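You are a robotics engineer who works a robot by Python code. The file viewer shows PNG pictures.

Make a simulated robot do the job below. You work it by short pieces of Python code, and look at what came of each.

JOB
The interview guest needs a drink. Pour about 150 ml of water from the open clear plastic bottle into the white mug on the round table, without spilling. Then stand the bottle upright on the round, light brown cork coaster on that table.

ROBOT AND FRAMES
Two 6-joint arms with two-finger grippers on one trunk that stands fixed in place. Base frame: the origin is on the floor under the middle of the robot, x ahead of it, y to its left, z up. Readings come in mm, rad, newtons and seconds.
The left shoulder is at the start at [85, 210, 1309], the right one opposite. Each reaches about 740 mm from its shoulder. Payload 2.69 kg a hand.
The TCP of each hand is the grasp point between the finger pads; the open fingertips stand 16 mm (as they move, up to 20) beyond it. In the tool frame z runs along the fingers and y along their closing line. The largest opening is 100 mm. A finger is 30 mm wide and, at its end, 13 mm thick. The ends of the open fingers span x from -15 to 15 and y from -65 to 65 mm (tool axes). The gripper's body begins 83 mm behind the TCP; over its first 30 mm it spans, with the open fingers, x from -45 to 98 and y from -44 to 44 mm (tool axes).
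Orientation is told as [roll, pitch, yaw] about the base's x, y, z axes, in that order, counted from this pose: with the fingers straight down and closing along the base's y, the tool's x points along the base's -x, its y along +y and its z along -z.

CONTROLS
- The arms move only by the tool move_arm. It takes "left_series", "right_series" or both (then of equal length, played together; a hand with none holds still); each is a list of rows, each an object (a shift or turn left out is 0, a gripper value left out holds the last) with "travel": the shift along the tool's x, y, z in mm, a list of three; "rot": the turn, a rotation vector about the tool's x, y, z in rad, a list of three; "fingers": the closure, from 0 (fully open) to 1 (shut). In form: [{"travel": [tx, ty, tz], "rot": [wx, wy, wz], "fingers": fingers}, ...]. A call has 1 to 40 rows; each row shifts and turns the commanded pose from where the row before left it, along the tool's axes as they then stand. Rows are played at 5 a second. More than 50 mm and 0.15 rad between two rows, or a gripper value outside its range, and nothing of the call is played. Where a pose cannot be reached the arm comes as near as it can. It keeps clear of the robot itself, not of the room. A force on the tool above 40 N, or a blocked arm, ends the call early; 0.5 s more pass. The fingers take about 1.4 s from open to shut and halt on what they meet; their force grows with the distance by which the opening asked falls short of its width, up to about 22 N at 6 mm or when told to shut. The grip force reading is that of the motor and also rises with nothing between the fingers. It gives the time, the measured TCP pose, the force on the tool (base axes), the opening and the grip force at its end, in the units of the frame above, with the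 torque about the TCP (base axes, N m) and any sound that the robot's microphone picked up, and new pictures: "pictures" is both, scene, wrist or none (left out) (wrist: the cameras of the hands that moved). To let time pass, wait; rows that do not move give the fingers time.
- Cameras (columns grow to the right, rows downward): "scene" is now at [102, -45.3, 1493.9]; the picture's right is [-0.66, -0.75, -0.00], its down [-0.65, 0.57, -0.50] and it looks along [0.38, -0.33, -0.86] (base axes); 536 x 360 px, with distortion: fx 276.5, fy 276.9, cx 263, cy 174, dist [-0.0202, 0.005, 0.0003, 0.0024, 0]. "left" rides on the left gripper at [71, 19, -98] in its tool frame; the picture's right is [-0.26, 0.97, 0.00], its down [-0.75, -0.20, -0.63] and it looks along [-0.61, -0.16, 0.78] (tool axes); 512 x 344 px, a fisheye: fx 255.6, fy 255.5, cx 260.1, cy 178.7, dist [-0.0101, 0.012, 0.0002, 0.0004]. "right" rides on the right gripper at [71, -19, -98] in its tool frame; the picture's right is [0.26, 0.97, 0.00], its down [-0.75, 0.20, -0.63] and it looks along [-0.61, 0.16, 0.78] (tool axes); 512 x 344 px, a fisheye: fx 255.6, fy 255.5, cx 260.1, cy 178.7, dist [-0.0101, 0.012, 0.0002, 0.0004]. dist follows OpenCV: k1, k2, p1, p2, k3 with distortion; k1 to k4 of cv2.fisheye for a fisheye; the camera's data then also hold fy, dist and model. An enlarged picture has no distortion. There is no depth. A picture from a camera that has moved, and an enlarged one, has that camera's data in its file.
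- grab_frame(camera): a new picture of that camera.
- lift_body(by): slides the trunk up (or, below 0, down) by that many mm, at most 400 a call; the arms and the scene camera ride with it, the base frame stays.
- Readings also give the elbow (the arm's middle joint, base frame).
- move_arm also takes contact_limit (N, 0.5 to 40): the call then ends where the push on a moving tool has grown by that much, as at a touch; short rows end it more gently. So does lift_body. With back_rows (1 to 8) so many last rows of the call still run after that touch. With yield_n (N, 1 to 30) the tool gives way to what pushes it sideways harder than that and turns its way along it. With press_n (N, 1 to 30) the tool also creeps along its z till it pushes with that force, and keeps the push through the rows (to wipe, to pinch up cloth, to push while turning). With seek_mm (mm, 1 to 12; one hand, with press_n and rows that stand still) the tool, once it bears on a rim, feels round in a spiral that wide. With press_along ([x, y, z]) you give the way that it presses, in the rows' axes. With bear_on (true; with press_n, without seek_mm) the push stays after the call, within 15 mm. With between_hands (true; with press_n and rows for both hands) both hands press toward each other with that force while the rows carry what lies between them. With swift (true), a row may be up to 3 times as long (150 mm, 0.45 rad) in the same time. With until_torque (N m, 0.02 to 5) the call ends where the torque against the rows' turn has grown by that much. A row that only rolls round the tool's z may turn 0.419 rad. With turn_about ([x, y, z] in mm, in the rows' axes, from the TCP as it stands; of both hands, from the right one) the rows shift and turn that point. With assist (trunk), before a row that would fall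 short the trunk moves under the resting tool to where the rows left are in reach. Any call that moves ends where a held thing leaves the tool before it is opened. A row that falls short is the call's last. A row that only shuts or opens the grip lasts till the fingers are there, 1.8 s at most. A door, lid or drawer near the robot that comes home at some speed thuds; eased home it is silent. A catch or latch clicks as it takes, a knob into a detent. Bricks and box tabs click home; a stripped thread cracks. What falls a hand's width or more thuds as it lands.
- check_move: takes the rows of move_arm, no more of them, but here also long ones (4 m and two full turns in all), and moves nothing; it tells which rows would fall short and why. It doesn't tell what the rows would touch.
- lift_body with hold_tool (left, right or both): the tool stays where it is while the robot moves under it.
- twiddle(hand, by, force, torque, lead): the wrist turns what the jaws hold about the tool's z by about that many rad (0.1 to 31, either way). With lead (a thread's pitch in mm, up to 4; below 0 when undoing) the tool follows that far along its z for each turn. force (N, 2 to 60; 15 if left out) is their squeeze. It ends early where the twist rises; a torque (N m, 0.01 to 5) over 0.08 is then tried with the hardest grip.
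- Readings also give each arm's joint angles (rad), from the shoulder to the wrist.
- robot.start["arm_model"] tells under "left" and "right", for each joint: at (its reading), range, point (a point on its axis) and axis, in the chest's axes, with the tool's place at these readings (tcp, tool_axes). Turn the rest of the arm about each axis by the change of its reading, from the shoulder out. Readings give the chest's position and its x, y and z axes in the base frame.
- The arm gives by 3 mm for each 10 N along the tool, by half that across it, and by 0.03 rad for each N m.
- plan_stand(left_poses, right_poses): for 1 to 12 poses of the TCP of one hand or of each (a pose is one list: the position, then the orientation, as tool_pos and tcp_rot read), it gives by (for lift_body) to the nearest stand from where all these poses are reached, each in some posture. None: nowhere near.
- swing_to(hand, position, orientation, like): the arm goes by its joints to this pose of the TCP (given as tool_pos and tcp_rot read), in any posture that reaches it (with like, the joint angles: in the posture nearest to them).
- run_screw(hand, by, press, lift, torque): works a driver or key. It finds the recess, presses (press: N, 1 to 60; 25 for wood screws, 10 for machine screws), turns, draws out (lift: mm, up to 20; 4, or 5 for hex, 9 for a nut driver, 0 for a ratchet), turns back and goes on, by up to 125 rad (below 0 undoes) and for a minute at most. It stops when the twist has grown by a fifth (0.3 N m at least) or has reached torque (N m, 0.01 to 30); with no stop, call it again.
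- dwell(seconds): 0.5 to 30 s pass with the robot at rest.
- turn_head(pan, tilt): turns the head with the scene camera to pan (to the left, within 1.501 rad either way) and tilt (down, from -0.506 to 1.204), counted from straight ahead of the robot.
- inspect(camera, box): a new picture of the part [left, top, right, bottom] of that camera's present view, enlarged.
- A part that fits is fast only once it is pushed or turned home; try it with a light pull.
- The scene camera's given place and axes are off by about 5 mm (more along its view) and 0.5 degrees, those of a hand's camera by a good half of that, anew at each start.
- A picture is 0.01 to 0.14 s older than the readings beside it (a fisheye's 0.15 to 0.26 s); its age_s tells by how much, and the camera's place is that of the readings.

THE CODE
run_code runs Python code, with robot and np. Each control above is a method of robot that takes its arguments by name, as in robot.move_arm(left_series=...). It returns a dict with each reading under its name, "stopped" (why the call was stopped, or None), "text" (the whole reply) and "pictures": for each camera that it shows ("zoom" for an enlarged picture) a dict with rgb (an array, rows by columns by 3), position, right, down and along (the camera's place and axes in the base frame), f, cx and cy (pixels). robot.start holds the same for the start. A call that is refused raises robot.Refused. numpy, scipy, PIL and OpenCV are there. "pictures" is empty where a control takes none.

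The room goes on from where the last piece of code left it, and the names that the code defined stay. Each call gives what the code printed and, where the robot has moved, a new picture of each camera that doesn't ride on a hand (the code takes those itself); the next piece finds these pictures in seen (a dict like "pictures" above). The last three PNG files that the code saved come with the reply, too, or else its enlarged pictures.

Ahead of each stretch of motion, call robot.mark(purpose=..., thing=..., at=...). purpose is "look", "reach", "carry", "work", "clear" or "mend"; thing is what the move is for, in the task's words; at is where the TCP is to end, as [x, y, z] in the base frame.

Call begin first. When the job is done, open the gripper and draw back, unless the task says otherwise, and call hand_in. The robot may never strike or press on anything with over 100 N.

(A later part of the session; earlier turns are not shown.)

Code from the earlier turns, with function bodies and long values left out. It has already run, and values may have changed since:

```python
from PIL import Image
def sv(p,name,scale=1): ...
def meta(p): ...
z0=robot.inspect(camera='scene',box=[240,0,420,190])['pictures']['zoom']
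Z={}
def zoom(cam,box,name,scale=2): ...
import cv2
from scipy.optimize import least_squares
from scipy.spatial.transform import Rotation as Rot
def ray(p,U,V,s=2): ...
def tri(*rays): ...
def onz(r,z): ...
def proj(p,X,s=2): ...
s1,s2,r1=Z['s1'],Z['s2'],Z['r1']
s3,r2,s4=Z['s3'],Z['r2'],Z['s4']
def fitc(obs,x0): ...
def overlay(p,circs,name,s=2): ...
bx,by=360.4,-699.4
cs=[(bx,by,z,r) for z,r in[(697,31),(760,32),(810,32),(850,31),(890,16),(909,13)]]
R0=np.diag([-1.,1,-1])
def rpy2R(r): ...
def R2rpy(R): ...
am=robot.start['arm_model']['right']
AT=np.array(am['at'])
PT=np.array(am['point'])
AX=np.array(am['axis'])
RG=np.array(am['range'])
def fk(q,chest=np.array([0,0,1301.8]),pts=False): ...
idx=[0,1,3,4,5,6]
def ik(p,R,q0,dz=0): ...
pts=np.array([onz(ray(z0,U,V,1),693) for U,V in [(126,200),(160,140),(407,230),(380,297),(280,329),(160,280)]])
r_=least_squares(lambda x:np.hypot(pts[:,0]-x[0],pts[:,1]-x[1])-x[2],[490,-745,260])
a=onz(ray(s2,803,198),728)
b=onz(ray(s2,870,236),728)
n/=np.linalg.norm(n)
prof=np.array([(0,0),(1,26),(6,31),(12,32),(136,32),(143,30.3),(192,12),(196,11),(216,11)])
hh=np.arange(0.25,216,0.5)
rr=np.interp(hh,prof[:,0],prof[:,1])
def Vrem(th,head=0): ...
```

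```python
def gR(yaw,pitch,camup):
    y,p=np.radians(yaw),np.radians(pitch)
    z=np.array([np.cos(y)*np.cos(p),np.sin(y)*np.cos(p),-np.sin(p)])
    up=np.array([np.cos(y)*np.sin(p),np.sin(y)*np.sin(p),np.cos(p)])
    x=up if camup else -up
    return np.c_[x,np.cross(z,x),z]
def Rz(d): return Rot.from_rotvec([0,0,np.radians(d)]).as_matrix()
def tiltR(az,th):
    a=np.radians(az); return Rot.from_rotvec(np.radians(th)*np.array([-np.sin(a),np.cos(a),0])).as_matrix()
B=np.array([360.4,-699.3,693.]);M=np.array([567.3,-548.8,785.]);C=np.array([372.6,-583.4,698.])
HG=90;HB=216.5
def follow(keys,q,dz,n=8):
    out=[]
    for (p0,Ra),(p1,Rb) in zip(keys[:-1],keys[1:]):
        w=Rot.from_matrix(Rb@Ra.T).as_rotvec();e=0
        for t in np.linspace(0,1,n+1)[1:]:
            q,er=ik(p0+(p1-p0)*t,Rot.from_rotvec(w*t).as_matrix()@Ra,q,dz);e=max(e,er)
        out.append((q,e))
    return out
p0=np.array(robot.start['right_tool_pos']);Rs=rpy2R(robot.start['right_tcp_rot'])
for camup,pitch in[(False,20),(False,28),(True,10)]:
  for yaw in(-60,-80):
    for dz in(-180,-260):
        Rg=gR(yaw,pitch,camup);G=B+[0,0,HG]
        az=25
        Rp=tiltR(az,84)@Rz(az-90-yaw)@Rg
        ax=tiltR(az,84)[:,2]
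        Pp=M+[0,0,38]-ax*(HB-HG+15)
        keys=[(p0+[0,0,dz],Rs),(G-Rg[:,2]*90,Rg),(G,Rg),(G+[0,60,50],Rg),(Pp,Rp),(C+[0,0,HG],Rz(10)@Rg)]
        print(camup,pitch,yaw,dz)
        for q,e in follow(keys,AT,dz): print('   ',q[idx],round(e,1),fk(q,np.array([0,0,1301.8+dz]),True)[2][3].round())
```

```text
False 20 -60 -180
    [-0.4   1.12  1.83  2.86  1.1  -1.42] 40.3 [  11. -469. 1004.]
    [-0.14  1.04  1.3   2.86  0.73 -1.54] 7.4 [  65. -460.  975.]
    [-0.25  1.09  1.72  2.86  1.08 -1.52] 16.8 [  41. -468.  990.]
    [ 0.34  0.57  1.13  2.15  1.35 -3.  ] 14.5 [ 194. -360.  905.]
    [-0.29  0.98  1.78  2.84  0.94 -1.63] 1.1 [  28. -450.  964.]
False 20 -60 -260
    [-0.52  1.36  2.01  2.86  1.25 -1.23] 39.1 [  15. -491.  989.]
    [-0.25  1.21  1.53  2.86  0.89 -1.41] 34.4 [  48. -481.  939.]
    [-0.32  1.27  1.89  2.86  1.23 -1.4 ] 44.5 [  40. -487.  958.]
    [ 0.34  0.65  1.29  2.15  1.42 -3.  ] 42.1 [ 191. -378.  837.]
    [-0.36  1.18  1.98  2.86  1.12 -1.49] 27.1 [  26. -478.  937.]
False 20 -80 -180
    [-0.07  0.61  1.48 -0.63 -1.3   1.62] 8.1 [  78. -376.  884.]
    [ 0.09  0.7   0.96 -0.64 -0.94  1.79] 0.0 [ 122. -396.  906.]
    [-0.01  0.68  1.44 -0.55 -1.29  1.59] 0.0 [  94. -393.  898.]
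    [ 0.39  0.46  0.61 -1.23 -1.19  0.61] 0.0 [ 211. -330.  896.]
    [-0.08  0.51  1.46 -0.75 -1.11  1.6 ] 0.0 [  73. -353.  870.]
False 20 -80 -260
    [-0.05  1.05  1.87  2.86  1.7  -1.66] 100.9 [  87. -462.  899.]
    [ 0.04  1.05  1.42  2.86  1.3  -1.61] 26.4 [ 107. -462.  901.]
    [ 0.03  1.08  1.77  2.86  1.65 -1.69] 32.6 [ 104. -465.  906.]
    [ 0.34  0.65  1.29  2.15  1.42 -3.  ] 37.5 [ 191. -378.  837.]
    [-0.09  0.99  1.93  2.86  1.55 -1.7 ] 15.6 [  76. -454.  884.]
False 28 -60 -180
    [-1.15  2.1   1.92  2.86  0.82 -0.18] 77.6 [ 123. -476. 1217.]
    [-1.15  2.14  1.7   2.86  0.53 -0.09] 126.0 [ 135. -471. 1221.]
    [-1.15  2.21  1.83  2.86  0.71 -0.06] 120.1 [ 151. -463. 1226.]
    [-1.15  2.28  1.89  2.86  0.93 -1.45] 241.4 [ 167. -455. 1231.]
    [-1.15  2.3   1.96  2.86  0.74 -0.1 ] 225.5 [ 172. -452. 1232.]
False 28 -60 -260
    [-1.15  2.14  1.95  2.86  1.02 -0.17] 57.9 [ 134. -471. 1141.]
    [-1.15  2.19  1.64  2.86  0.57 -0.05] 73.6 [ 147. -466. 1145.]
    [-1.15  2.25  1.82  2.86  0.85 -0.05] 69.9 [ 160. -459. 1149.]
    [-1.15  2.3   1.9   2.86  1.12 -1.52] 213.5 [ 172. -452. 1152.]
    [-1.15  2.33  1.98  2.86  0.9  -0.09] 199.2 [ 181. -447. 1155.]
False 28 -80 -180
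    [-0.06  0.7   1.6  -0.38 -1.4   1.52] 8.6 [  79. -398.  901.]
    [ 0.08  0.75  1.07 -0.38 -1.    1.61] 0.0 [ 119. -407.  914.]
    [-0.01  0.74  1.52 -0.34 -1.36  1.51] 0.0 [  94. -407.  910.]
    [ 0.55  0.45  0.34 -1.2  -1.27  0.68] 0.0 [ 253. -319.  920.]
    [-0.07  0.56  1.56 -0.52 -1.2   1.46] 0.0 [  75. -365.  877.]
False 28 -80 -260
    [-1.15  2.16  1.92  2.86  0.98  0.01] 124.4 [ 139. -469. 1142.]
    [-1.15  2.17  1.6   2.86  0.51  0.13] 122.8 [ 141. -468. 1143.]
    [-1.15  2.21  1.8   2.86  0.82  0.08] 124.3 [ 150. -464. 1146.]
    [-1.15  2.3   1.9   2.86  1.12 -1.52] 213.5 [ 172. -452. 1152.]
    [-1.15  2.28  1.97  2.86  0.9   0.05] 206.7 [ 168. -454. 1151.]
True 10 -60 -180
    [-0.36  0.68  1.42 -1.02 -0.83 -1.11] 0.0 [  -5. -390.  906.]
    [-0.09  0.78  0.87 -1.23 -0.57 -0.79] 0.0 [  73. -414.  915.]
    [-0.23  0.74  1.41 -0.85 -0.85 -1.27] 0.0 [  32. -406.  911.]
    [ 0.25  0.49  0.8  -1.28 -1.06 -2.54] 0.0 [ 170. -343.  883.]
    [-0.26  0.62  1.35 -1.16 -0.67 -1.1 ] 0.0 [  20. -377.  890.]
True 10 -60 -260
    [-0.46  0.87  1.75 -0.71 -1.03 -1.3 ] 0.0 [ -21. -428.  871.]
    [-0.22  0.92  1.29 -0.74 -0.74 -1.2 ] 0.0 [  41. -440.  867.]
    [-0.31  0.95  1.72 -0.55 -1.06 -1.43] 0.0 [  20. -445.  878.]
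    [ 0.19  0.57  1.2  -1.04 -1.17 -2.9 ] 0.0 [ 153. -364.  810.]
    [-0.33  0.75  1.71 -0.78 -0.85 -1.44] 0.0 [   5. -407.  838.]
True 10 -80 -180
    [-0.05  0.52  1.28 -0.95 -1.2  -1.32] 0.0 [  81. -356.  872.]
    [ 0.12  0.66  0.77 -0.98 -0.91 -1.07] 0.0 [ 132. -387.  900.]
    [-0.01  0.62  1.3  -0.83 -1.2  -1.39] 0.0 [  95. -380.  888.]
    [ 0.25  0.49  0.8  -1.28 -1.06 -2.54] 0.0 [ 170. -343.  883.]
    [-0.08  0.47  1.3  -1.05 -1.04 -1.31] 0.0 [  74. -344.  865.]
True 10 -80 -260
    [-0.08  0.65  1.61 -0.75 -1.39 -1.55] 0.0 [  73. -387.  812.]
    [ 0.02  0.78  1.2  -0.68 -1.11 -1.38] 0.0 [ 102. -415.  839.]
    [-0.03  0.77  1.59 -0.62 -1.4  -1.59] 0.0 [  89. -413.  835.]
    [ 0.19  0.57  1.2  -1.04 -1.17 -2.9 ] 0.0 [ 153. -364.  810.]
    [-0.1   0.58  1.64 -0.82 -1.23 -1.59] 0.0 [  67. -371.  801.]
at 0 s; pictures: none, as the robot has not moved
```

```python
print('handle',tri(ray(s2,436,480),ray(r1,812,765)))
H=np.array([520,-497,745.])
def box(x0,x1,y0,y1,z0,z1,n=6):
    g=np.stack(np.meshgrid(np.linspace(x0,x1,n),np.linspace(y0,y1,n),np.linspace(z0,z1,n)),-1).reshape(-1,3);return g
def grip_pts(gap=100):
    h=gap/2
    return np.r_[box(-15,15,h,h+15,-40,20),box(-15,15,-h-15,-h,-40,20),box(-18,18,h-5,h+20,-83,-40),box(-18,18,-h-20,-h+5,-83,-40),box(-45,100,-46,46,-125,-83,9),box(-55,55,-55,55,-240,-125)]
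def dcyl(P,c,r,z0,z1):
    dr=np.hypot(P[:,0]-c[0],P[:,1]-c[1])-r; dzz=np.maximum(z0-P[:,2],P[:,2]-z1)
    return np.where((dr<0)&(dzz<0),np.maximum(dr,dzz),np.hypot(np.maximum(dr,0),np.maximum(dzz,0))).min()
def dbox(P,lo,hi): return np.linalg.norm(np.maximum(np.maximum(np.array(lo)-P,P-np.array(hi)),0),axis=1).min()
def clear(P):
    return dict(table=dcyl(P,(506,-732),295,660,693),mug=dcyl(P,M,44,693,785),handle=dcyl(P,(528,-505),18,705,775),lamp=min(dbox(P,(455,-760,805),(645,-718,995)),dcyl(P,(533,-742),46,693,730),dcyl(P,(533,-742),28,693,850)))
tt=np.linspace(0,2*np.pi,24,endpoint=False)
oprof=[(0,27),(5,32.5),(30,32.5),(60,32.5),(90,32.5),(115,32.5),(137,32.5),(150,28.5),(165,23),(180,17.5),(193,13),(196,16.5),(202,15),(209,14),(216.5,13.2)]
BP=np.concatenate([np.c_[r*np.cos(tt),r*np.sin(tt),0*tt+h-HG] for h,r in oprof])
def pourpose(th,az,yaw_eff,Rg,yawg,lip):
    T=tiltR(az,th); Rb=T@Rz(yaw_eff-yawg)
    a=np.radians(az); lipb=np.array([13*np.cos(a),13*np.sin(a),HB-HG])
    return lip-T@lipb,Rb@Rg,Rb
for pitch in(5,12):
 for az,sp in[(25,0),(25,15),(25,25),(15,15),(35,15),(35,25)]:
  for dz in(-160,):
    yawg=-62;Rg=gR(yawg,pitch,True);G=B+[0,0,HG];d=np.array([np.cos(np.radians(az)),np.sin(np.radians(az)),0])
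    q=np.array([-.1,.78,0,.87,-1.2,-.57,-.8]);qg,eg=ik(G,Rg,q,dz);q=qg
    s=f'{pitch} az{az} sp{sp} g{qg[idx]} {eg:.0f}'
    for th in(75,86):
        p,R,Rb=pourpose(th,az,az-90+sp,Rg,yawg,M-12*d+[0,0,26])
        q,e=ik(p,R,np.array([.25,.49,0,.8,-1.28,-1.06,-2.5]),dz)
        cg=clear(grip_pts(65)@R.T+p);cb=clear(BP@Rb.T+p)
        s+=f"\n    {th} {q[idx]} e{e:.0f} z{R[:,2]} hand {[round(v) for v in cg.values()]} bottle {[round(v) for v in cb.values()]}"
    print(s)
```

```text
handle (array([ 517.43, -504.47,  760.05]), [3.5, 3.5])
5 az25 sp0 g[ 0.01  0.73  0.63 -1.56 -0.64 -0.48] 0
    75 [ 0.26  0.48  0.61 -1.45 -0.95 -2.14] e0 z[ 0.34 -0.94 -0.02] hand [33, 33, 0, 88] bottle [44, 12, 43, 76]
    86 [ 0.21  0.5   0.77 -1.37 -0.97 -2.47] e0 z[ 0.34 -0.94 -0.01] hand [64, 36, 4, 88] bottle [84, 19, 46, 74]
5 az25 sp15 g[ 0.01  0.73  0.63 -1.56 -0.64 -0.48] 0
    75 [ 0.15  0.52  0.98 -0.96 -0.86 -2.65] e0 z[ 0.39 -0.88 -0.27] hand [45, 45, 22, 76] bottle [44, 12, 43, 76]
    86 [ 0.16  0.53  1.08 -0.89 -0.96 -2.94] e0 z[ 0.34 -0.9  -0.26] hand [70, 47, 26, 77] bottle [84, 19, 46, 74]
5 az25 sp25 g[ 0.01  0.73  0.63 -1.56 -0.64 -0.48] 0
    75 [ 0.13  0.56  1.16 -0.61 -0.89 -2.95] e0 z[ 0.4  -0.81 -0.43] hand [44, 53, 37, 70] bottle [44, 12, 43, 76]
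    86 [ 0.16  0.54  1.11 -0.74 -0.96 -3.  ] e22 z[ 0.33 -0.84 -0.43] hand [70, 55, 40, 71] bottle [84, 19, 46, 74]
5 az15 sp15 g[ 0.01  0.73  0.63 -1.56 -0.64 -0.48] 0
    75 [ 0.22  0.43  0.98 -0.97 -1.08 -2.66] e0 z[ 0.23 -0.93 -0.27] hand [45, 45, 23, 103] bottle [44, 12, 37, 104]
    86 [ 0.23  0.44  1.06 -0.92 -1.18 -2.93] e0 z[ 0.18 -0.95 -0.26] hand [70, 47, 26, 103] bottle [84, 19, 43, 103]
5 az35 sp15 g[ 0.01  0.73  0.63 -1.56 -0.64 -0.48] 0
    75 [ 0.12  0.61  0.91 -1.03 -0.6  -2.55] e0 z[ 0.54 -0.8  -0.27] hand [45, 45, 24, 50] bottle [44, 12, 48, 49]
    86 [ 0.12  0.61  1.03 -0.89 -0.72 -2.9 ] e0 z[ 0.5  -0.83 -0.26] hand [70, 47, 28, 53] bottle [84, 19, 50, 43]
5 az35 sp25 g[ 0.01  0.73  0.63 -1.56 -0.64 -0.48] 0
    75 [ 0.1   0.64  1.09 -0.55 -0.64 -3.  ] e0 z[ 0.54 -0.73 -0.43] hand [44, 53, 39, 46] bottle [44, 12, 47, 49]
    86 [ 0.12  0.63  1.05 -0.73 -0.7  -3.  ] e22 z[ 0.47 -0.77 -0.43] hand [70, 55, 42, 48] bottle [84, 19, 50, 43]
12 az25 sp0 g[-0.04  0.74  0.78 -1.24 -0.56 -0.78] 0
    75 [ 0.35  0.46  0.53 -1.36 -1.03 -2.21] e0 z[ 0.23 -0.97 -0.05] hand [37, 18, -1, 89] bottle [44, 12, 43, 76]
    86 [ 0.31  0.47  0.66 -1.32 -1.07 -2.49] e0 z[ 0.23 -0.97 -0.01] hand [65, 20, 2, 90] bottle [84, 19, 46, 74]
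12 az25 sp15 g[-0.04  0.74  0.78 -1.24 -0.56 -0.78] 0
    75 [ 0.23  0.49  0.93 -0.91 -0.98 -2.71] e0 z[ 0.28 -0.91 -0.3 ] hand [45, 30, 16, 77] bottle [44, 12, 43, 76]
    86 [ 0.24  0.5   0.99 -0.9  -1.08 -2.95] e0 z[ 0.23 -0.94 -0.27] hand [71, 31, 19, 79] bottle [84, 19, 46, 74]
12 az25 sp25 g[-0.04  0.74  0.78 -1.24 -0.56 -0.78] 0
    75 [ 0.21  0.53  1.1  -0.61 -1.02 -2.99] e0 z[ 0.29 -0.84 -0.45] hand [45, 39, 30, 71] bottle [44, 12, 43, 76]
    86 [ 0.27  0.51  0.99 -0.77 -1.08 -3.  ] e22 z[ 0.21 -0.88 -0.43] hand [70, 40, 32, 72] bottle [84, 19, 46, 74]
12 az15 sp15 g[-0.04  0.74  0.78 -1.24 -0.56 -0.78] 0
    75 [ 0.31  0.42  0.88 -0.93 -1.18 -2.68] e0 z[ 0.11 -0.95 -0.3 ] hand [45, 30, 15, 101] bottle [44, 12, 37, 104]
    86 [ 0.32  0.43  0.93 -0.92 -1.28 -2.92] e0 z[ 0.06 -0.96 -0.27] hand [71, 31, 19, 102] bottle [84, 19, 43, 103]
12 az35 sp15 g[-0.04  0.74  0.78 -1.24 -0.56 -0.78] 0
    75 [ 0.19  0.57  0.89 -0.93 -0.74 -2.68] e0 z[ 0.43 -0.85 -0.3 ] hand [45, 30, 18, 51] bottle [44, 12, 48, 49]
    86 [ 0.19  0.57  0.97 -0.88 -0.85 -2.94] e0 z[ 0.39 -0.88 -0.27] hand [71, 31, 19, 54] bottle [84, 19, 50, 43]
12 az35 sp25 g[-0.04  0.74  0.78 -1.24 -0.56 -0.78] 0
    75 [ 0.17  0.6   1.03 -0.58 -0.77 -3.  ] e5 z[ 0.43 -0.78 -0.45] hand [45, 39, 30, 46] bottle [44, 12, 47, 49]
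    86 [ 0.21  0.58  0.96 -0.77 -0.83 -3.  ] e25 z[ 0.36 -0.83 -0.43] hand [70, 40, 32, 49] bottle [84, 19, 50, 43]
at 0 s; pictures: none, as the robot has not moved
```

```python
HG=85;BP=np.concatenate([np.c_[r*np.cos(tt),r*np.sin(tt),0*tt+h-HG] for h,r in oprof])
DZ=-170;yawg=-62;Rg=gR(yawg,4,True);G=B+[0,0,HG]
def rows_from(cur,poses,fingers=None):
    p,R=cur;rows=[]
    for i,(pn,Rn) in enumerate(poses):
        row={'travel':(R.T@(pn-p)).tolist(),'rot':Rot.from_matrix(R.T@Rn).as_rotvec().tolist()}
        if fingers is not None and fingers[i] is not None: row['fingers']=float(fingers[i])
        rows.append(row);p,R=pn,Rn
    return rows
def ease(t,a=0.25):
    t=np.asarray(t,float);v=1/(1-a)
    return np.where(t<a,v*t*t/(2*a),np.where(t>1-a,1-v*(1-t)**2/(2*a),v*(t-a/2)))
def bez(P,t):
    P=[np.array(x,float) for x in P]
    while len(P)>1: P=[a+(b-a)*t for a,b in zip(P[:-1],P[1:])]
    return P[0]
def slerp(Ra,Rb,t): return Rot.from_rotvec(Rot.from_matrix(Rb@Ra.T).as_rotvec()*t).as_matrix()@Ra
def mx(rows): return round(max(np.linalg.norm(r['travel']) for r in rows),1),round(max(np.linalg.norm(r['rot']) for r in rows),3)
def reach(ps,Rs,N=26):
    pre=G-Rg[:,2]*85
    return [(bez([ps,ps+[10,30,-10],pre-Rg[:,2]*35+[0,0,25],pre],s),slerp(Rs,Rg,s)) for s in ease(np.arange(1,N+1)/N,.2)]
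ps=p0+[0,0,DZ];poses=reach(ps,Rs);q=AT
for p,R in poses:
    q,e=ik(p,R,q,DZ);P=grip_pts()@R.T+p
    print(p.round(),q[idx],round(e,1),'bottle',round(dcyl(P,B,33,693,910)),'table',round(clear(P)['table']))
rows=rows_from((ps,Rs),poses);print(mx(rows))
pp,Rp,_=pourpose(84,20,20-90+12,Rg,yawg,M-12*np.array([.94,.34,0])+[0,0,28])
print(robot.plan_stand(right_poses=[list(G)+list(R2rpy(Rg)),list(pp)+list(R2rpy(Rp))])['text'])
```

```text
[ 226. -698.  881.] [-0.18  1.55  1.06  1.63 -1.41 -0.58] 0.0 bottle 77 table 167
[ 226. -697.  880.] [-0.22  1.56  1.11  1.63 -1.38 -0.56] 0.0 bottle 76 table 165
[ 227. -694.  880.] [-0.27  1.58  1.19  1.62 -1.34 -0.53] 0.0 bottle 72 table 162
[ 229. -691.  878.] [-0.34  1.6   1.28  1.58 -1.29 -0.49] 0.0 bottle 67 table 157
[ 231. -686.  876.] [-0.4   1.63  1.39  1.51 -1.25 -0.43] 0.0 bottle 61 table 151
[ 235. -681.  872.] [-0.44  1.63  1.5   1.39 -1.23 -0.37] 0.0 bottle 52 table 144
[ 239. -675.  869.] [-0.44  1.59  1.59  1.24 -1.27 -0.33] 0.0 bottle 45 table 136
[ 243. -669.  865.] [-0.41  1.53  1.67  1.07 -1.35 -0.32] 0.0 bottle 33 table 129
[ 248. -662.  860.] [-0.37  1.43  1.72  0.9  -1.45 -0.35] 0.0 bottle 23 table 122
[ 254. -656.  855.] [-0.32  1.32  1.76  0.71 -1.56 -0.42] 0.0 bottle 18 table 115
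[ 259. -650.  850.] [-0.27  1.2   1.78  0.51 -1.63 -0.52] 0.0 bottle 16 table 108
[ 265. -644.  845.] [-0.23  1.08  1.78  0.32 -1.68 -0.64] 0.0 bottle 10 table 102
[ 271. -639.  839.] [-0.21  0.97  1.77  0.13 -1.68 -0.76] 0.0 bottle 6 table 96
[ 277. -633.  833.] [-0.19  0.87  1.74 -0.05 -1.64 -0.87] 0.0 bottle 7 table 91
[ 283. -629.  828.] [-0.18  0.79  1.71 -0.21 -1.58 -0.97] 0.0 bottle 8 table 86
[ 288. -625.  822.] [-0.19  0.72  1.67 -0.35 -1.5  -1.04] 0.0 bottle 10 table 82
[ 294. -622.  816.] [-0.19  0.67  1.62 -0.48 -1.41 -1.08] 0.0 bottle 16 table 79
[ 299. -619.  810.] [-0.2   0.62  1.57 -0.61 -1.31 -1.11] 0.0 bottle 24 table 76
[ 304. -618.  805.] [-0.22  0.6   1.51 -0.73 -1.21 -1.11] 0.0 bottle 31 table 75
[ 309. -617.  800.] [-0.23  0.58  1.44 -0.85 -1.12 -1.09] 0.0 bottle 36 table 73
[ 313. -618.  795.] [-0.24  0.57  1.37 -0.97 -1.02 -1.05] 0.0 bottle 41 table 70
[ 316. -619.  791.] [-0.25  0.58  1.3  -1.08 -0.95 -1.  ] 0.0 bottle 44 table 63
[ 318. -621.  788.] [-0.26  0.59  1.24 -1.18 -0.9  -0.94] 0.0 bottle 46 table 58
[ 320. -623.  785.] [-0.26  0.6   1.2  -1.25 -0.87 -0.89] 0.0 bottle 47 table 54
[ 320. -624.  784.] [-0.26  0.61  1.17 -1.3  -0.85 -0.86] 0.0 bottle 48 table 51
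[ 321. -624.  784.] [-0.26  0.61  1.17 -1.31 -0.84 -0.85] 0.0 bottle 48 table 49
(np.float64(9.8), np.float64(0.114))
by: -300.0
at 0 s; pictures: scene
```

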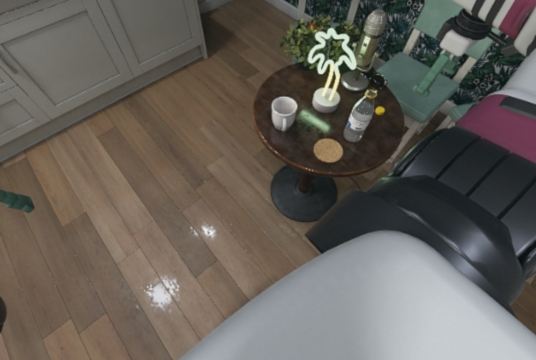

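```python
for nm,(p,R) in dict(g=(G,Rg),pour=(pp,Rp),c=(C+[0,0,HG],Rg)).items():
    print(nm,robot.plan_stand(right_poses=[list(p)+list(R2rpy(R))])['text'])
for dz in(-150,-170,-200,-230,-260,-300):
    s=f'{dz} g {ik(G,Rg,[-.1,.78,0,.87,-1.2,-.57,-.8],dz)[0][idx]}'
    for th in(74,87):
        p,R,_=pourpose(th,20,20-90+12,Rg,yawg,M-12*np.array([.94,.34,0])+[0,0,28])
        q,e=ik(p,R,np.array([.25,.49,0,.8,-1.28,-1.06,-2.5]),dz);s+=f' | {q[idx]} {e:.0f}'
    print(s)
def reach(ps,Rs,N=24):
    pre=G-Rg[:,2]*85
    return [(bez([ps,ps+[-15,55,-15],pre-Rg[:,2]*70+[-10,0,25],pre],s),slerp(Rs,Rg,s)) for s in ease(np.arange(1,N+1)/N,.2)]
ps=p0+[0,0,-200];poses=reach(ps,Rs);q=AT
for p,R in poses:
    q,e=ik(p,R,q,-200);P=grip_pts()@R.T+p
    print(p.round(),q[idx],round(e,1),'bottle',round(dcyl(P,B,33,693,910)),'table',round(clear(P)['table']))
```

```text
g by: -300.0
pour by: -300.0
c by: -200.0
-150 g [ 0.08  0.71  0.46 -1.73 -0.66 -0.3 ] | [ 0.18  0.46  0.88 -1.1  -0.93 -2.49] 0 | [ 0.18  0.48  1.02 -1.01 -1.04 -2.85] 0
-170 g [ 0.01  0.73  0.64 -1.55 -0.65 -0.48] | [ 0.16  0.48  1.   -1.03 -0.97 -2.59] 0 | [ 0.16  0.5   1.12 -0.95 -1.08 -2.94] 0
-200 g [-0.07  0.76  0.85 -1.33 -0.67 -0.7 ] | [ 0.13  0.51  1.16 -0.93 -1.04 -2.73] 0 | [ 0.15  0.52  1.22 -0.9  -1.13 -3.  ] 6
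-230 g [-0.13  0.81  1.02 -1.14 -0.7  -0.88] | [ 0.12  0.54  1.29 -0.84 -1.11 -2.84] 0 | [ 0.15  0.55  1.28 -0.9  -1.16 -3.  ] 18
-260 g [-0.17  0.86  1.16 -0.98 -0.75 -1.03] | [ 0.12  0.58  1.41 -0.76 -1.18 -2.94] 0 | [ 0.14  0.59  1.34 -0.89 -1.19 -3.  ] 30
-300 g [-0.23  0.95  1.33 -0.79 -0.84 -1.16] | [ 0.13  0.64  1.52 -0.7  -1.26 -3.  ] 6 | [ 0.13  0.64  1.43 -0.86 -1.22 -3.  ] 45
[ 226. -697.  851.] [-0.19  1.55  1.07  1.64 -1.4  -0.57] 0.0 bottle 61 table 137
[ 225. -695.  850.] [-0.26  1.58  1.14  1.65 -1.36 -0.55] 0.0 bottle 60 table 135
[ 224. -690.  849.] [-0.35  1.62  1.24  1.66 -1.28 -0.5 ] 0.0 bottle 57 table 131
[ 224. -684.  847.] [-0.48  1.68  1.37  1.65 -1.18 -0.45] 0.0 bottle 52 table 125
[ 224. -675.  845.] [-0.62  1.77  1.51  1.6  -1.06 -0.36] 0.0 bottle 45 table 119
[ 225. -666.  842.] [-0.78  1.88  1.64  1.53 -0.91 -0.24] 0.0 bottle 42 table 113
[ 228. -657.  839.] [-0.82  1.89  1.74  1.34 -0.92 -0.12] 0.6 bottle 46 table 107
[ 231. -648.  836.] [-0.95  1.99  1.83  1.2  -0.85  0.04] 0.0 bottle 44 table 103
[ 235. -639.  833.] [-1.07  2.09  1.89  1.04 -0.82  0.2 ] 0.0 bottle 42 table 98
[ 240. -631.  830.] [-1.15  2.16  1.94  0.89 -0.83  0.33] 1.9 bottle 40 table 94
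[ 245. -624.  826.] [-1.15  2.16  2.    0.77 -0.92  0.35] 11.7 bottle 35 table 90
[ 252. -618.  823.] [-1.15  2.16  2.05  0.69 -1.    0.34] 22.8 bottle 34 table 86
[ 258. -612.  819.] [-1.15  2.15  2.09  0.61 -1.06  0.31] 34.8 bottle 35 table 82
[ 265. -608.  816.] [-1.15  2.15  2.11  0.54 -1.11  0.26] 47.3 bottle 35 table 79
[ 272. -604.  812.] [-1.15  2.14  2.13  0.48 -1.15  0.2 ] 59.9 bottle 36 table 75
[ 280. -603.  808.] [-1.15  2.12  2.14  0.4  -1.17  0.12] 72.4 bottle 40 table 73
[ 287. -602.  804.] [-1.15  2.08  2.13  0.31 -1.19  0.02] 84.7 bottle 44 table 72
[ 295. -604.  800.] [-1.15  2.03  2.12  0.2  -1.18 -0.09] 96.3 bottle 48 table 72
[ 302. -607.  796.] [-1.15  1.95  2.09  0.07 -1.16 -0.21] 107.1 bottle 50 table 72
[ 309. -611.  792.] [-1.15  1.87  2.04 -0.09 -1.1  -0.32] 116.1 bottle 50 table 67
[ 314. -616.  788.] [-1.15  1.8   1.99 -0.22 -1.04 -0.39] 122.3 bottle 50 table 60
[ 318. -621.  786.] [-1.15  1.76  1.95 -0.31 -1.   -0.43] 126.3 bottle 49 table 55
[ 320. -623.  784.] [-1.15  1.74  1.93 -0.37 -0.97 -0.44] 128.6 bottle 48 table 51
[ 321. -624.  784.] [-1.15  1.73  1.92 -0.39 -0.96 -0.45] 129.3 bottle 48 table 49
at 0 s; pictures: scene
```

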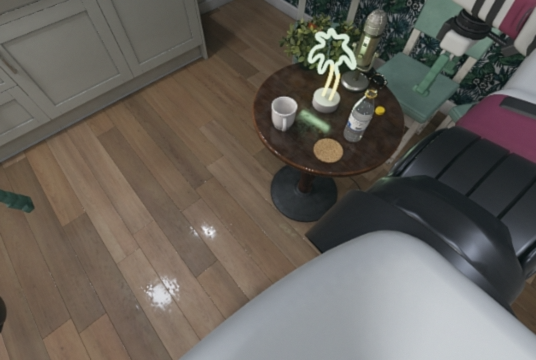

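```python
ha=np.radians(137);HP=np.array([[M[0]+r*np.cos(ha),M[1]+r*np.sin(ha),z] for r,z in[(44,766),(52,768),(60,763),(64,752),(63,738),(57,725),(45,714)]])
def clear(P):
    return dict(table=dcyl(P,(506,-732),295,660,693),mug=dcyl(P,M,44,693,785),handle=np.linalg.norm(P[:,None]-HP[None],axis=2).min()-7,lamp=min(dbox(P,(455,-760,805),(645,-718,995)),dcyl(P,(533,-742),46,693,730),dcyl(P,(533,-742),28,693,850)))
HG=82;BP=np.concatenate([np.c_[r*np.cos(tt),r*np.sin(tt),0*tt+h-HG] for h,r in oprof]);G=B+[0,0,HG]
DZ=-180
for az,sp in[(10,4),(10,8),(15,4),(15,8),(20,4),(20,8),(28,8)]:
    d=np.array([np.cos(np.radians(az)),np.sin(np.radians(az)),0]);s=f'az{az} sp{sp}'
    for th in(73,87):
        p,R,Rb=pourpose(th,az,az-90+sp,Rg,yawg,M-12*d+[0,0,29])
        q,e=ik(p,R,np.array([.25,.49,0,.8,-1.28,-1.06,-2.5]),DZ)
        s+=f"\n    {th} {q[idx]} e{e:.0f} hand {[round(v) for v in clear(grip_pts(65)@R.T+p).values()]} bottle {[round(v) for v in clear(BP@Rb.T+p).values()]}"
    print(s)
pre=G-Rg[:,2]*85
qpre,e=ik(pre,Rg,[-.26,.61,0,1.17,-1.3,-.85,-.86],DZ);print(qpre,e)
ch=np.array([0,0,1301.8+DZ])
def jpath(q1,q2,N=24,q0=AT):
    return [bez([q0,q1,q2,qpre],s) for s in ease(np.arange(1,N+1)/N,.2)]
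GP=grip_pts()
def cost(x):
    q1=np.zeros(7);q2=np.zeros(7);q1[idx]=x[:6];q2[idx]=x[6:]
    qs=[bez([AT,q1,q2,qpre],s) for s in np.linspace(0,1,17)];F=[fk(q,ch) for q in qs];out=[]
    for i in range(1,len(qs)):
        p,R=F[i];P=GP@R.T+p
        out+=list((p-F[i-1][0])/25)+list(Rot.from_matrix(R@F[i-1][1].T).as_rotvec()*6)+list((qs[i]-qs[i-1])*3)
        out+=[max(0,42-dcyl(P,B,33,693,910))/4,max(0,42-dcyl(P,(506,-732),295,660,693))/4]
    return out
x0=np.r_[(AT*2/3+qpre/3)[idx],(AT/3+qpre*2/3)[idx]]
sol=least_squares(cost,x0,max_nfev=25);q1=np.zeros(7);q2=np.zeros(7);q1[idx]=sol.x[:6];q2[idx]=sol.x[6:]
qs=jpath(q1,q2);poses=[fk(q,ch) for q in qs]
for q,(p,R) in zip(qs,poses):
    P=GP@R.T+p;print(p.round(),q[idx],'bottle',round(dcyl(P,B,33,693,910)),'table',round(clear(P)['table']))
rows=rows_from(fk(AT,ch),poses);print(mx(rows))
print(robot.check_move(right_series=rows+[{'travel':[0,0,85]}])['text'])
```

```text
az10 sp4
    73 [ 0.27  0.39  0.83 -1.21 -1.23 -2.43] e0 hand [41, 41, 28, 123] bottle [41, 14, 40, 116]
    87 [ 0.25  0.41  0.99 -1.15 -1.29 -2.81] e0 hand [77, 44, 31, 123] bottle [91, 23, 46, 115]
az10 sp8
    73 [ 0.24  0.4   0.93 -1.12 -1.21 -2.52] e0 hand [42, 44, 33, 120] bottle [41, 14, 40, 115]
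    87 [ 0.24  0.42  1.06 -1.06 -1.3  -2.89] e0 hand [76, 47, 37, 120] bottle [91, 23, 46, 115]
az15 sp4
    73 [ 0.23  0.43  0.86 -1.21 -1.12 -2.42] e0 hand [37, 41, 25, 110] bottle [41, 14, 44, 104]
    87 [ 0.2   0.45  1.02 -1.14 -1.19 -2.8 ] e0 hand [77, 44, 29, 111] bottle [91, 23, 48, 103]
az15 sp8
    73 [ 0.2   0.44  0.96 -1.11 -1.1  -2.52] e0 hand [42, 44, 30, 107] bottle [41, 14, 44, 104]
    87 [ 0.19  0.46  1.1  -1.04 -1.2  -2.89] e0 hand [76, 47, 35, 108] bottle [91, 23, 48, 103]
az20 sp4
    73 [ 0.19  0.47  0.88 -1.23 -1.02 -2.39] e0 hand [37, 41, 23, 97] bottle [41, 14, 45, 91]
    87 [ 0.16  0.49  1.04 -1.14 -1.08 -2.78] e0 hand [77, 44, 29, 98] bottle [91, 23, 50, 88]
az20 sp8
    73 [ 0.16  0.48  0.97 -1.12 -1.   -2.5 ] e0 hand [42, 44, 29, 94] bottle [41, 14, 45, 91]
    87 [ 0.15  0.5   1.11 -1.02 -1.09 -2.88] e0 hand [76, 47, 34, 95] bottle [91, 23, 50, 88]
az28 sp8
    73 [ 0.12  0.55  0.95 -1.15 -0.81 -2.43] e0 hand [42, 44, 29, 72] bottle [41, 14, 48, 68]
    87 [ 0.1   0.57  1.1  -1.02 -0.9  -2.84] e0 hand [76, 47, 35, 73] bottle [91, 23, 52, 65]
[-0.27  0.62  0.    1.2  -1.28 -0.85 -0.88] 3.7379610877026116e-13
[ 225. -699.  871.] [-0.2   1.55  1.07  1.64 -1.4  -0.56] bottle 72 table 157
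[ 225. -701.  871.] [-0.21  1.55  1.1   1.61 -1.39 -0.53] bottle 70 table 156
[ 226. -705.  871.] [-0.22  1.55  1.14  1.55 -1.37 -0.48] bottle 67 table 152
[ 225. -709.  868.] [-0.25  1.54  1.2   1.46 -1.35 -0.43] bottle 63 table 145
[ 223. -713.  862.] [-0.28  1.52  1.28  1.34 -1.33 -0.37] bottle 57 table 133
[ 221. -714.  853.] [-0.31  1.49  1.36  1.2  -1.32 -0.32] bottle 51 table 118
[ 219. -714.  842.] [-0.35  1.44  1.43  1.05 -1.31 -0.29] bottle 46 table 103
[ 217. -712.  831.] [-0.39  1.39  1.5   0.89 -1.3  -0.28] bottle 41 table 89
[ 216. -707.  820.] [-0.42  1.32  1.56  0.72 -1.29 -0.28] bottle 39 table 77
[ 216. -701.  812.] [-0.45  1.26  1.62  0.55 -1.29 -0.29] bottle 48 table 68
[ 216. -694.  807.] [-0.48  1.18  1.66  0.37 -1.28 -0.32] bottle 56 table 62
[ 217. -686.  804.] [-0.5   1.11  1.7   0.2  -1.27 -0.35] bottle 55 table 60
[ 218. -678.  804.] [-0.51  1.03  1.72  0.02 -1.26 -0.39] bottle 55 table 60
[ 220. -669.  806.] [-0.52  0.96  1.73 -0.16 -1.25 -0.44] bottle 49 table 62
[ 223. -661.  810.] [-0.53  0.89  1.72 -0.33 -1.23 -0.49] bottle 45 table 66
[ 227. -652.  814.] [-0.52  0.82  1.7  -0.5  -1.2  -0.55] bottle 42 table 71
[ 235. -644.  816.] [-0.5   0.76  1.66 -0.66 -1.16 -0.61] bottle 41 table 75
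[ 246. -636.  816.] [-0.47  0.71  1.6  -0.82 -1.11 -0.68] bottle 42 table 77
[ 262. -629.  812.] [-0.44  0.67  1.52 -0.96 -1.06 -0.74] bottle 42 table 79
[ 280. -625.  805.] [-0.39  0.64  1.42 -1.09 -0.99 -0.79] bottle 44 table 76
[ 297. -623.  796.] [-0.34  0.63  1.34 -1.18 -0.94 -0.83] bottle 44 table 65
[ 310. -623.  788.] [-0.31  0.62  1.26 -1.24 -0.89 -0.86] bottle 46 table 56
[ 318. -624.  783.] [-0.28  0.62  1.22 -1.27 -0.86 -0.88] bottle 48 table 50
[ 321. -624.  781.] [-0.27  0.62  1.2  -1.28 -0.85 -0.88] bottle 48 table 47
(np.float64(20.5), np.float64(0.155))
every row is in reach
at 0 s; pictures: scene
```

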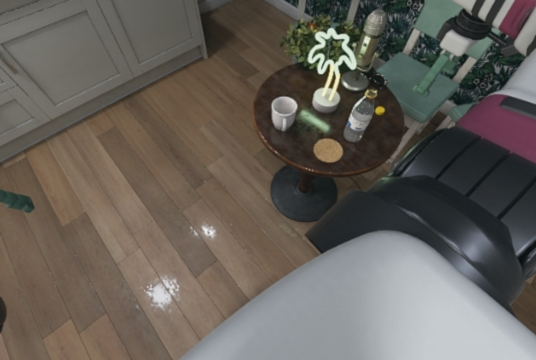

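```python
AZ=17;SP=6;dP=np.array([np.cos(np.radians(AZ)),np.sin(np.radians(AZ)),0])
def PP(th,lip): return pourpose(th,AZ,AZ-90+SP,Rg,yawg,lip)
lip0=M-12*dP+[0,0,29]
qs=jpath(q1,q2,N=26);poses=[fk(q,ch) for q in qs]
full=poses+[(G,Rg),(G+[0,10,40],Rg),PP(45,lip0+[0,0,70])[:2],PP(72,lip0)[:2],PP(88,lip0)[:2],PP(60,lip0+[0,0,30])[:2],(C+[0,0,HG+30],Rg),(C+[0,0,HG],Rg),(C+[0,0,HG]-Rg[:,2]*80,Rg)]
t=robot.check_move(right_series=rows_from(fk(AT,ch),full))['text'];print(t)
if 'every row is in reach' in t:
    robot.mark(purpose='reach',thing='open clear plastic bottle',at=G.round().tolist())
    r=robot.lift_body(by=DZ);print(r['text'])
    cur=(np.array(r['right_tool_pos']),rpy2R(r['right_tcp_rot']))
    rows=rows_from(cur,poses);print(mx(rows))
    t=robot.check_move(right_series=rows)['text'];print(t)
    if 'every row is in reach' in t and np.linalg.norm(cur[0]-poses[0][0])<10:
        r=robot.move_arm(right_series=rows,pictures='wrist');print(r['text']);CMD=poses[-1]
        print('cmd',CMD[0],R2rpy(CMD[1]))
        sv(r['pictures']['right'],'r.png',2)
```

```text
every row is in reach
time: 2.8
left_tool_pos: [563.7, 213.0, 831.1]
left_tcp_rot: [-0.001, 0.001, 0.0]
left_wrist_force: [-0.1, -1.3, -0.5]
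left_wrist_torque: [0.01, 0.01, 0.02]
left_finger_gap: 100.0
left_finger_force: 0.1
left_joint angles: [0.916, 0.112, 0.0, 1.087, 0.197, -1.96, 0.229]
left_elbow: [325.6, 201.3, 970.0]
right_tool_pos: [224.2, -697.8, 871.1]
right_tcp_rot: [0.002, 0.002, 0.001]
right_wrist_force: [-0.1, -0.2, -0.6]
right_wrist_torque: [0.02, -0.01, 0.02]
right_finger_gap: 99.8
right_finger_force: 0.1
right_joint angles: [-0.188, 1.548, 0.0, 1.058, 1.644, -1.407, -0.578]
right_elbow: [71.9, -500.8, 1110.2]
trunk travel left (down, up): [-680.0, 260.0]
chest position: [0.1, -0.4, 1123.4]
chest axes: [[1.0, 0.0, 0.0001], [0.0, 1.0, 0.0001], [-0.0001, -0.0001, 1.0]]
head pan, tilt: [-0.716, 1.044]
(np.float64(18.9), np.float64(0.145))
every row is in reach
time: 8.2
left_tool_pos: [561.8, 211.9, 830.1]
left_tcp_rot: [-0.001, 0.001, 0.0]
left_wrist_force: [0.2, 0.4, 0.0]
left_wrist_torque: [-0.05, 0.0, 0.02]
left_finger_gap: 100.0
left_finger_force: 0.1
left_joint angles: [0.916, 0.112, 0.0, 1.086, 0.197, -1.96, 0.229]
left_elbow: [325.6, 201.3, 970.0]
right_tool_pos: [322.1, -626.0, 780.1]
right_tcp_rot: [-0.016, 1.505, 2.04]
right_wrist_force: [0.1, -0.2, -0.1]
right_wrist_torque: [0.0, -0.01, -0.01]
right_finger_gap: 99.8
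right_finger_force: 0.1
right_joint angles: [-0.267, 0.618, 0.0, 1.19, -1.29, -0.852, -0.874]
right_elbow: [18.9, -376.9, 891.6]
right joints allow a turn about the tool's z of: [3.84, -2.094]
trunk travel left (down, up): [-680.0, 260.0]
chest position: [0.3, -0.5, 1123.3]
chest axes: [[1.0, 0.0, -0.0002], [0.0, 1.0, 0.0002], [0.0002, -0.0002, 1.0]]
head pan, tilt: [-0.716, 1.044]
cmd [ 320.59 -624.43  780.93] [0.   1.5  2.06]
at 8 s; pictures: scene, r.png
```

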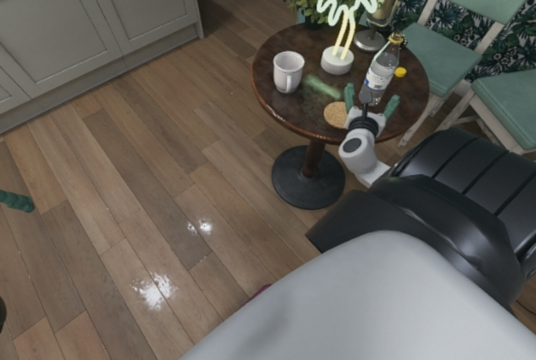

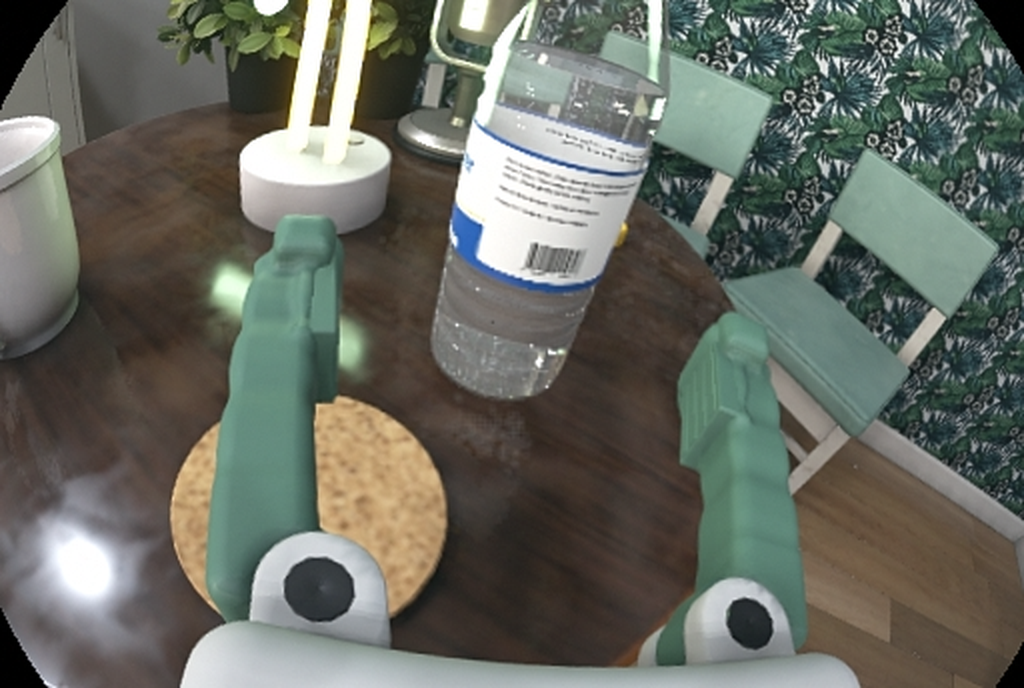

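```python
rpre=r
w1=zoom('right',[195,0,355,215],'w1')
s5=zoom('scene',[255,20,425,145],'s5')
cs=[(B[0],B[1],z,r_) for z,r_ in[(693,27),(699,32),(760,32.7),(810.7,32.7),(837,30.5),(910,13.2)]]
cm=[(M[0],M[1],785,43.7),(M[0],M[1],693,31),(C[0],C[1],698,50)]
overlay(w1,cs+cm,'o1.png');overlay(s5,cs+cm,'o2.png')
w2=zoom('right',[60,170,250,330],'w2');overlay(w2,cs+cm,'o3.png')
```

```text
w1 {'position': array([ 293.7, -534.4,  857.1]), 'right': array([-0.85, -0.47,  0.26]), 'down': array([-0.49,  0.51, -0.71]), 'along': array([ 0.2 , -0.73, -0.66]), 'f': 489.1, 'cx': 216.7, 'cy': 438.3, 'age_s': 0.227} (512, 512, 3)
s5 {'position': array([ 102. ,  -45.3, 1314.7]), 'right': array([-0.66, -0.75,  0.  ]), 'down': array([-0.65,  0.57, -0.5 ]), 'along': array([ 0.38, -0.33, -0.86]), 'f': 782.5, 'cx': 48.9, 'cy': 439.1, 'age_s': 0.067} (357, 536, 3)
w2 {'position': array([ 293.7, -534.4,  857.1]), 'right': array([-0.85, -0.47,  0.26]), 'down': array([-0.49,  0.51, -0.71]), 'along': array([ 0.2 , -0.73, -0.66]), 'f': 445.5, 'cx': 529.4, 'cy': 65.3, 'age_s': 0.227} (512, 512, 3)
at 8 s; pictures: o2.png, w2.png, o3.png
```

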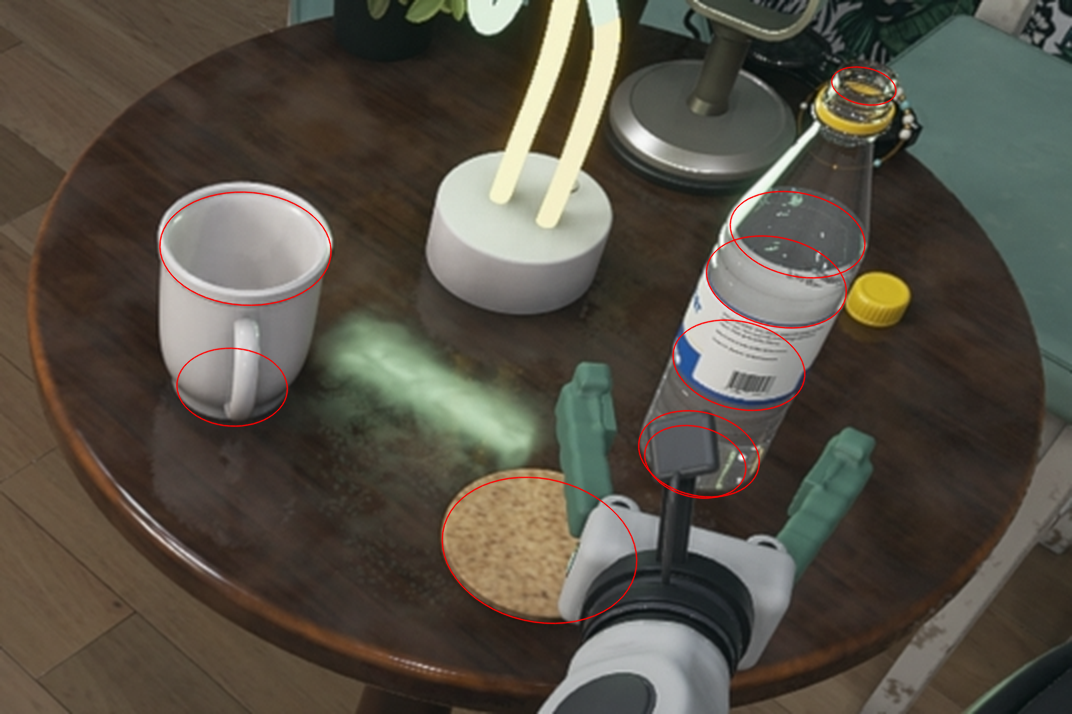

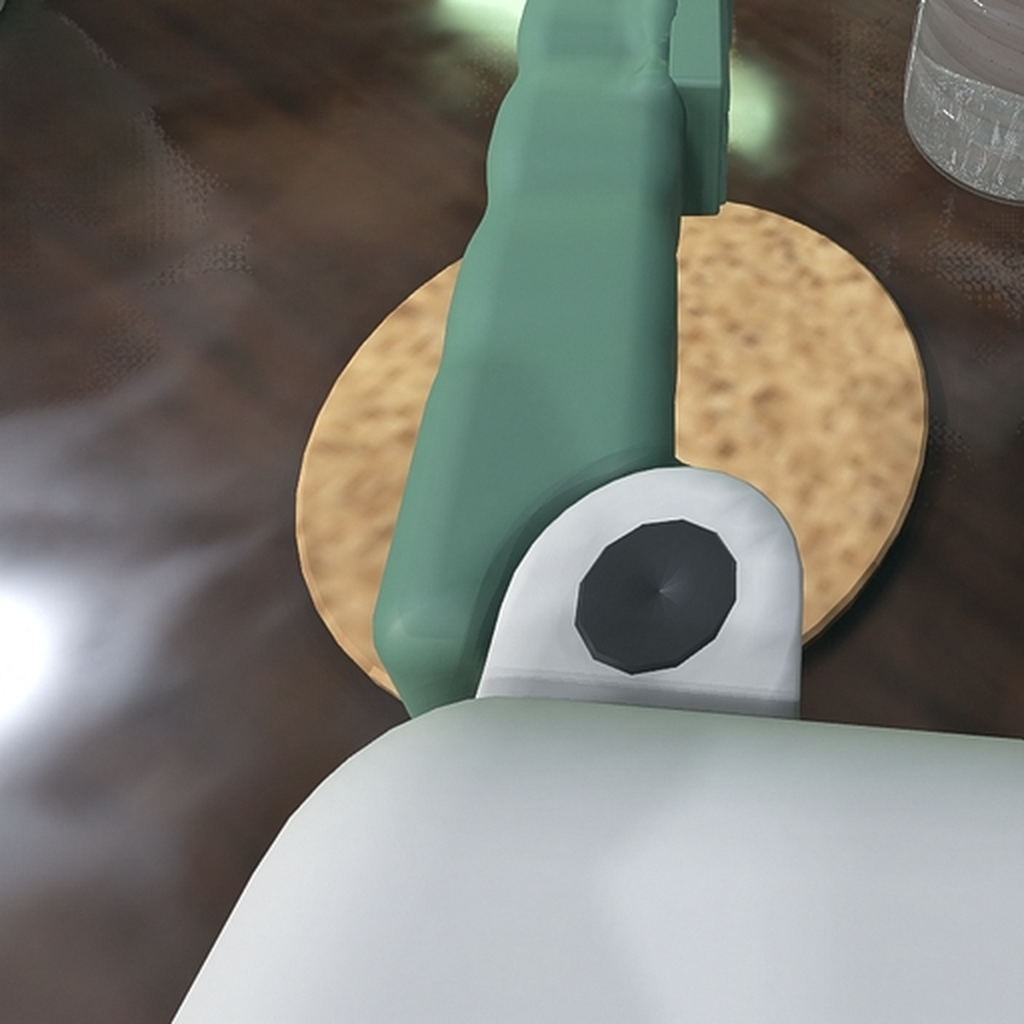

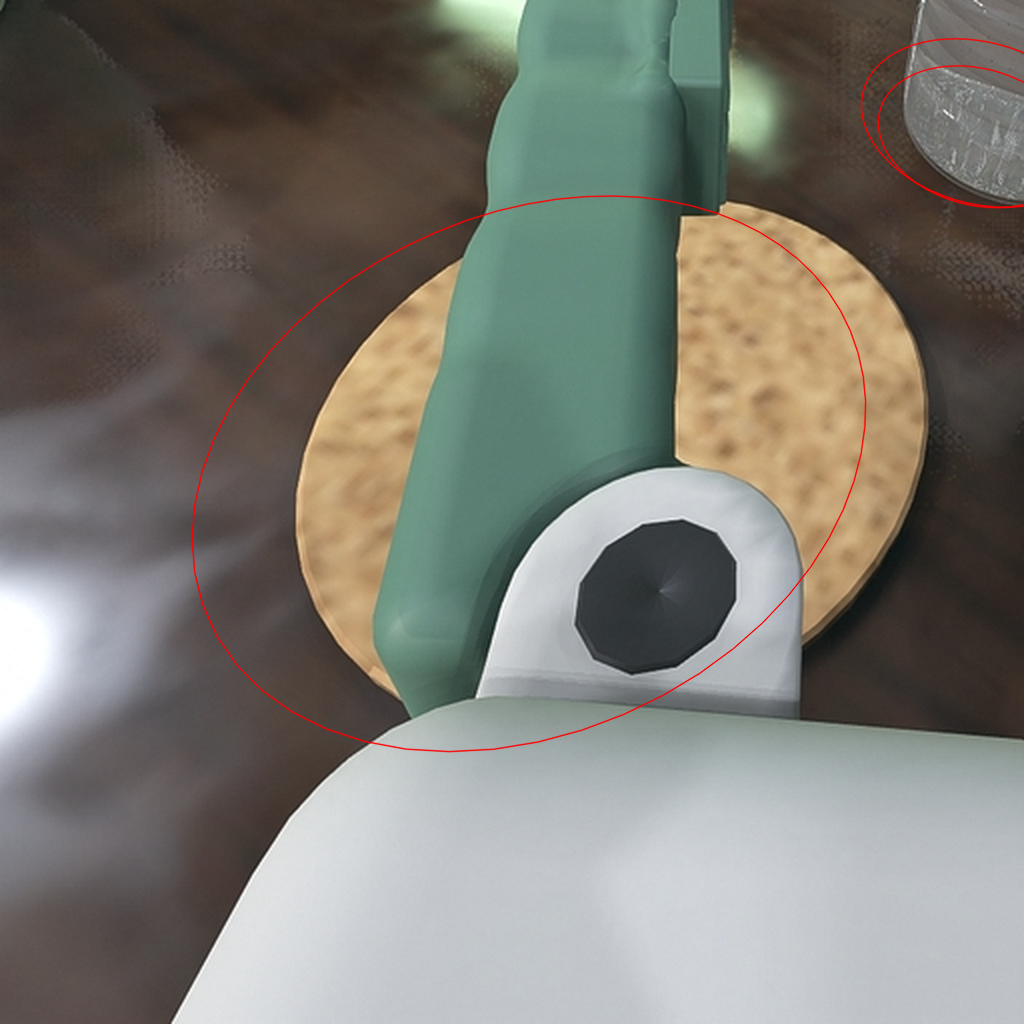

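View /workdir/runs/start0/o1.png

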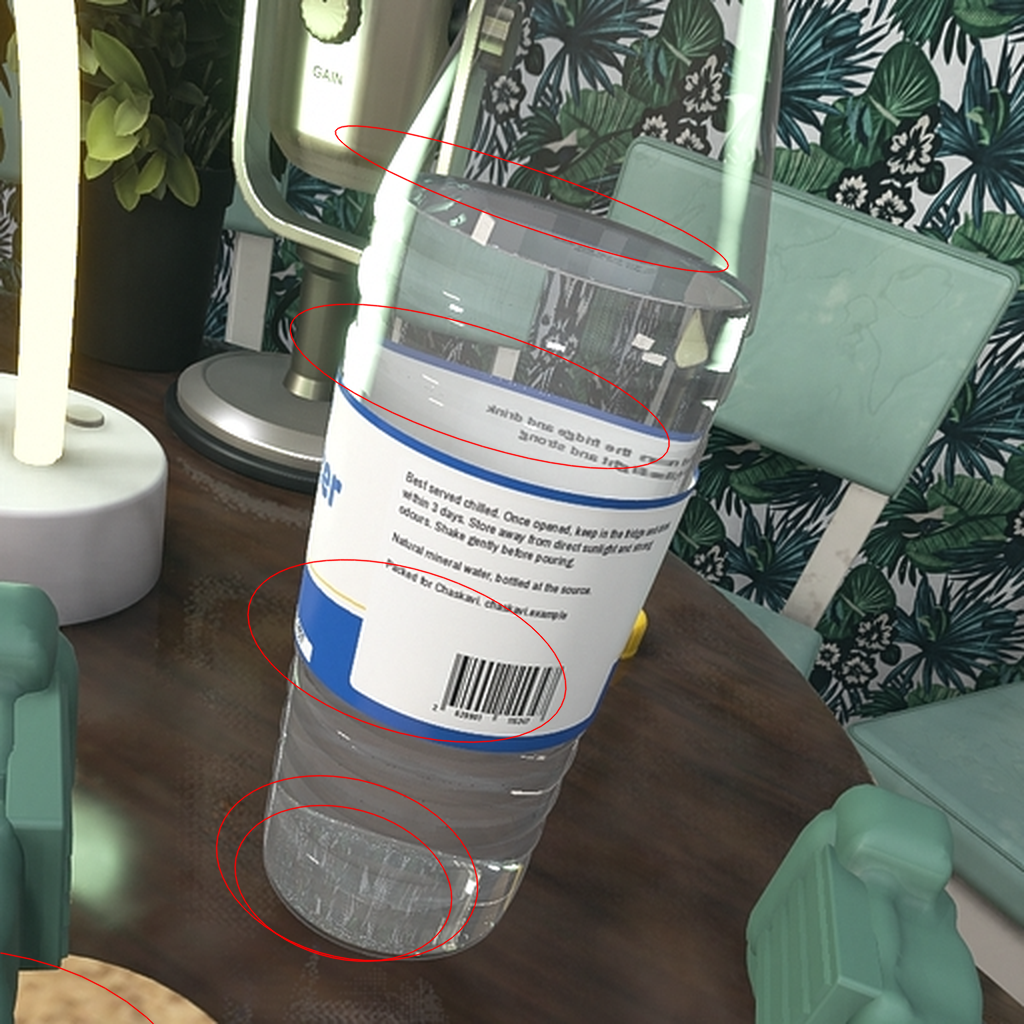

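```python
w3=zoom('right',[0,45,70,190],'w3')
s6=zoom('scene',[262,42,318,100],'s6')
overlay(w3,cs+cm,'o3.png')
print(meta(rpre['pictures']['right']))
```

```text
w3 {'position': array([ 293.7, -534.4,  857.1]), 'right': array([-0.85, -0.47,  0.26]), 'down': array([-0.49,  0.51, -0.71]), 'along': array([ 0.2 , -0.73, -0.66]), 'f': 231.2, 'cx': 495.7, 'cy': 495.7, 'age_s': 0.227} (512, 512, 3)
s6 {'position': array([ 102. ,  -45.3, 1314.7]), 'right': array([-0.66, -0.75,  0.  ]), 'down': array([-0.65,  0.57, -0.5 ]), 'along': array([ 0.38, -0.33, -0.86]), 'f': 1691.1, 'cx': 103.1, 'cy': 810.0, 'age_s': 0.067} (357, 536, 3)
{'position': array([ 293.7, -534.4,  857.1]), 'right': array([-0.85, -0.47,  0.26]), 'down': array([-0.49,  0.51, -0.71]), 'along': array([ 0.2 , -0.73, -0.66]), 'f': 255.6, 'cx': 260.1, 'cy': 178.7, 'fy': 255.5, 'dist': array([-0.01,  0.01,  0.  ,  0.  ]), 'model': 'fisheye', 'age_s': 0.227}
at 8 s; pictures: w3.png, s6.png, o3.png
```

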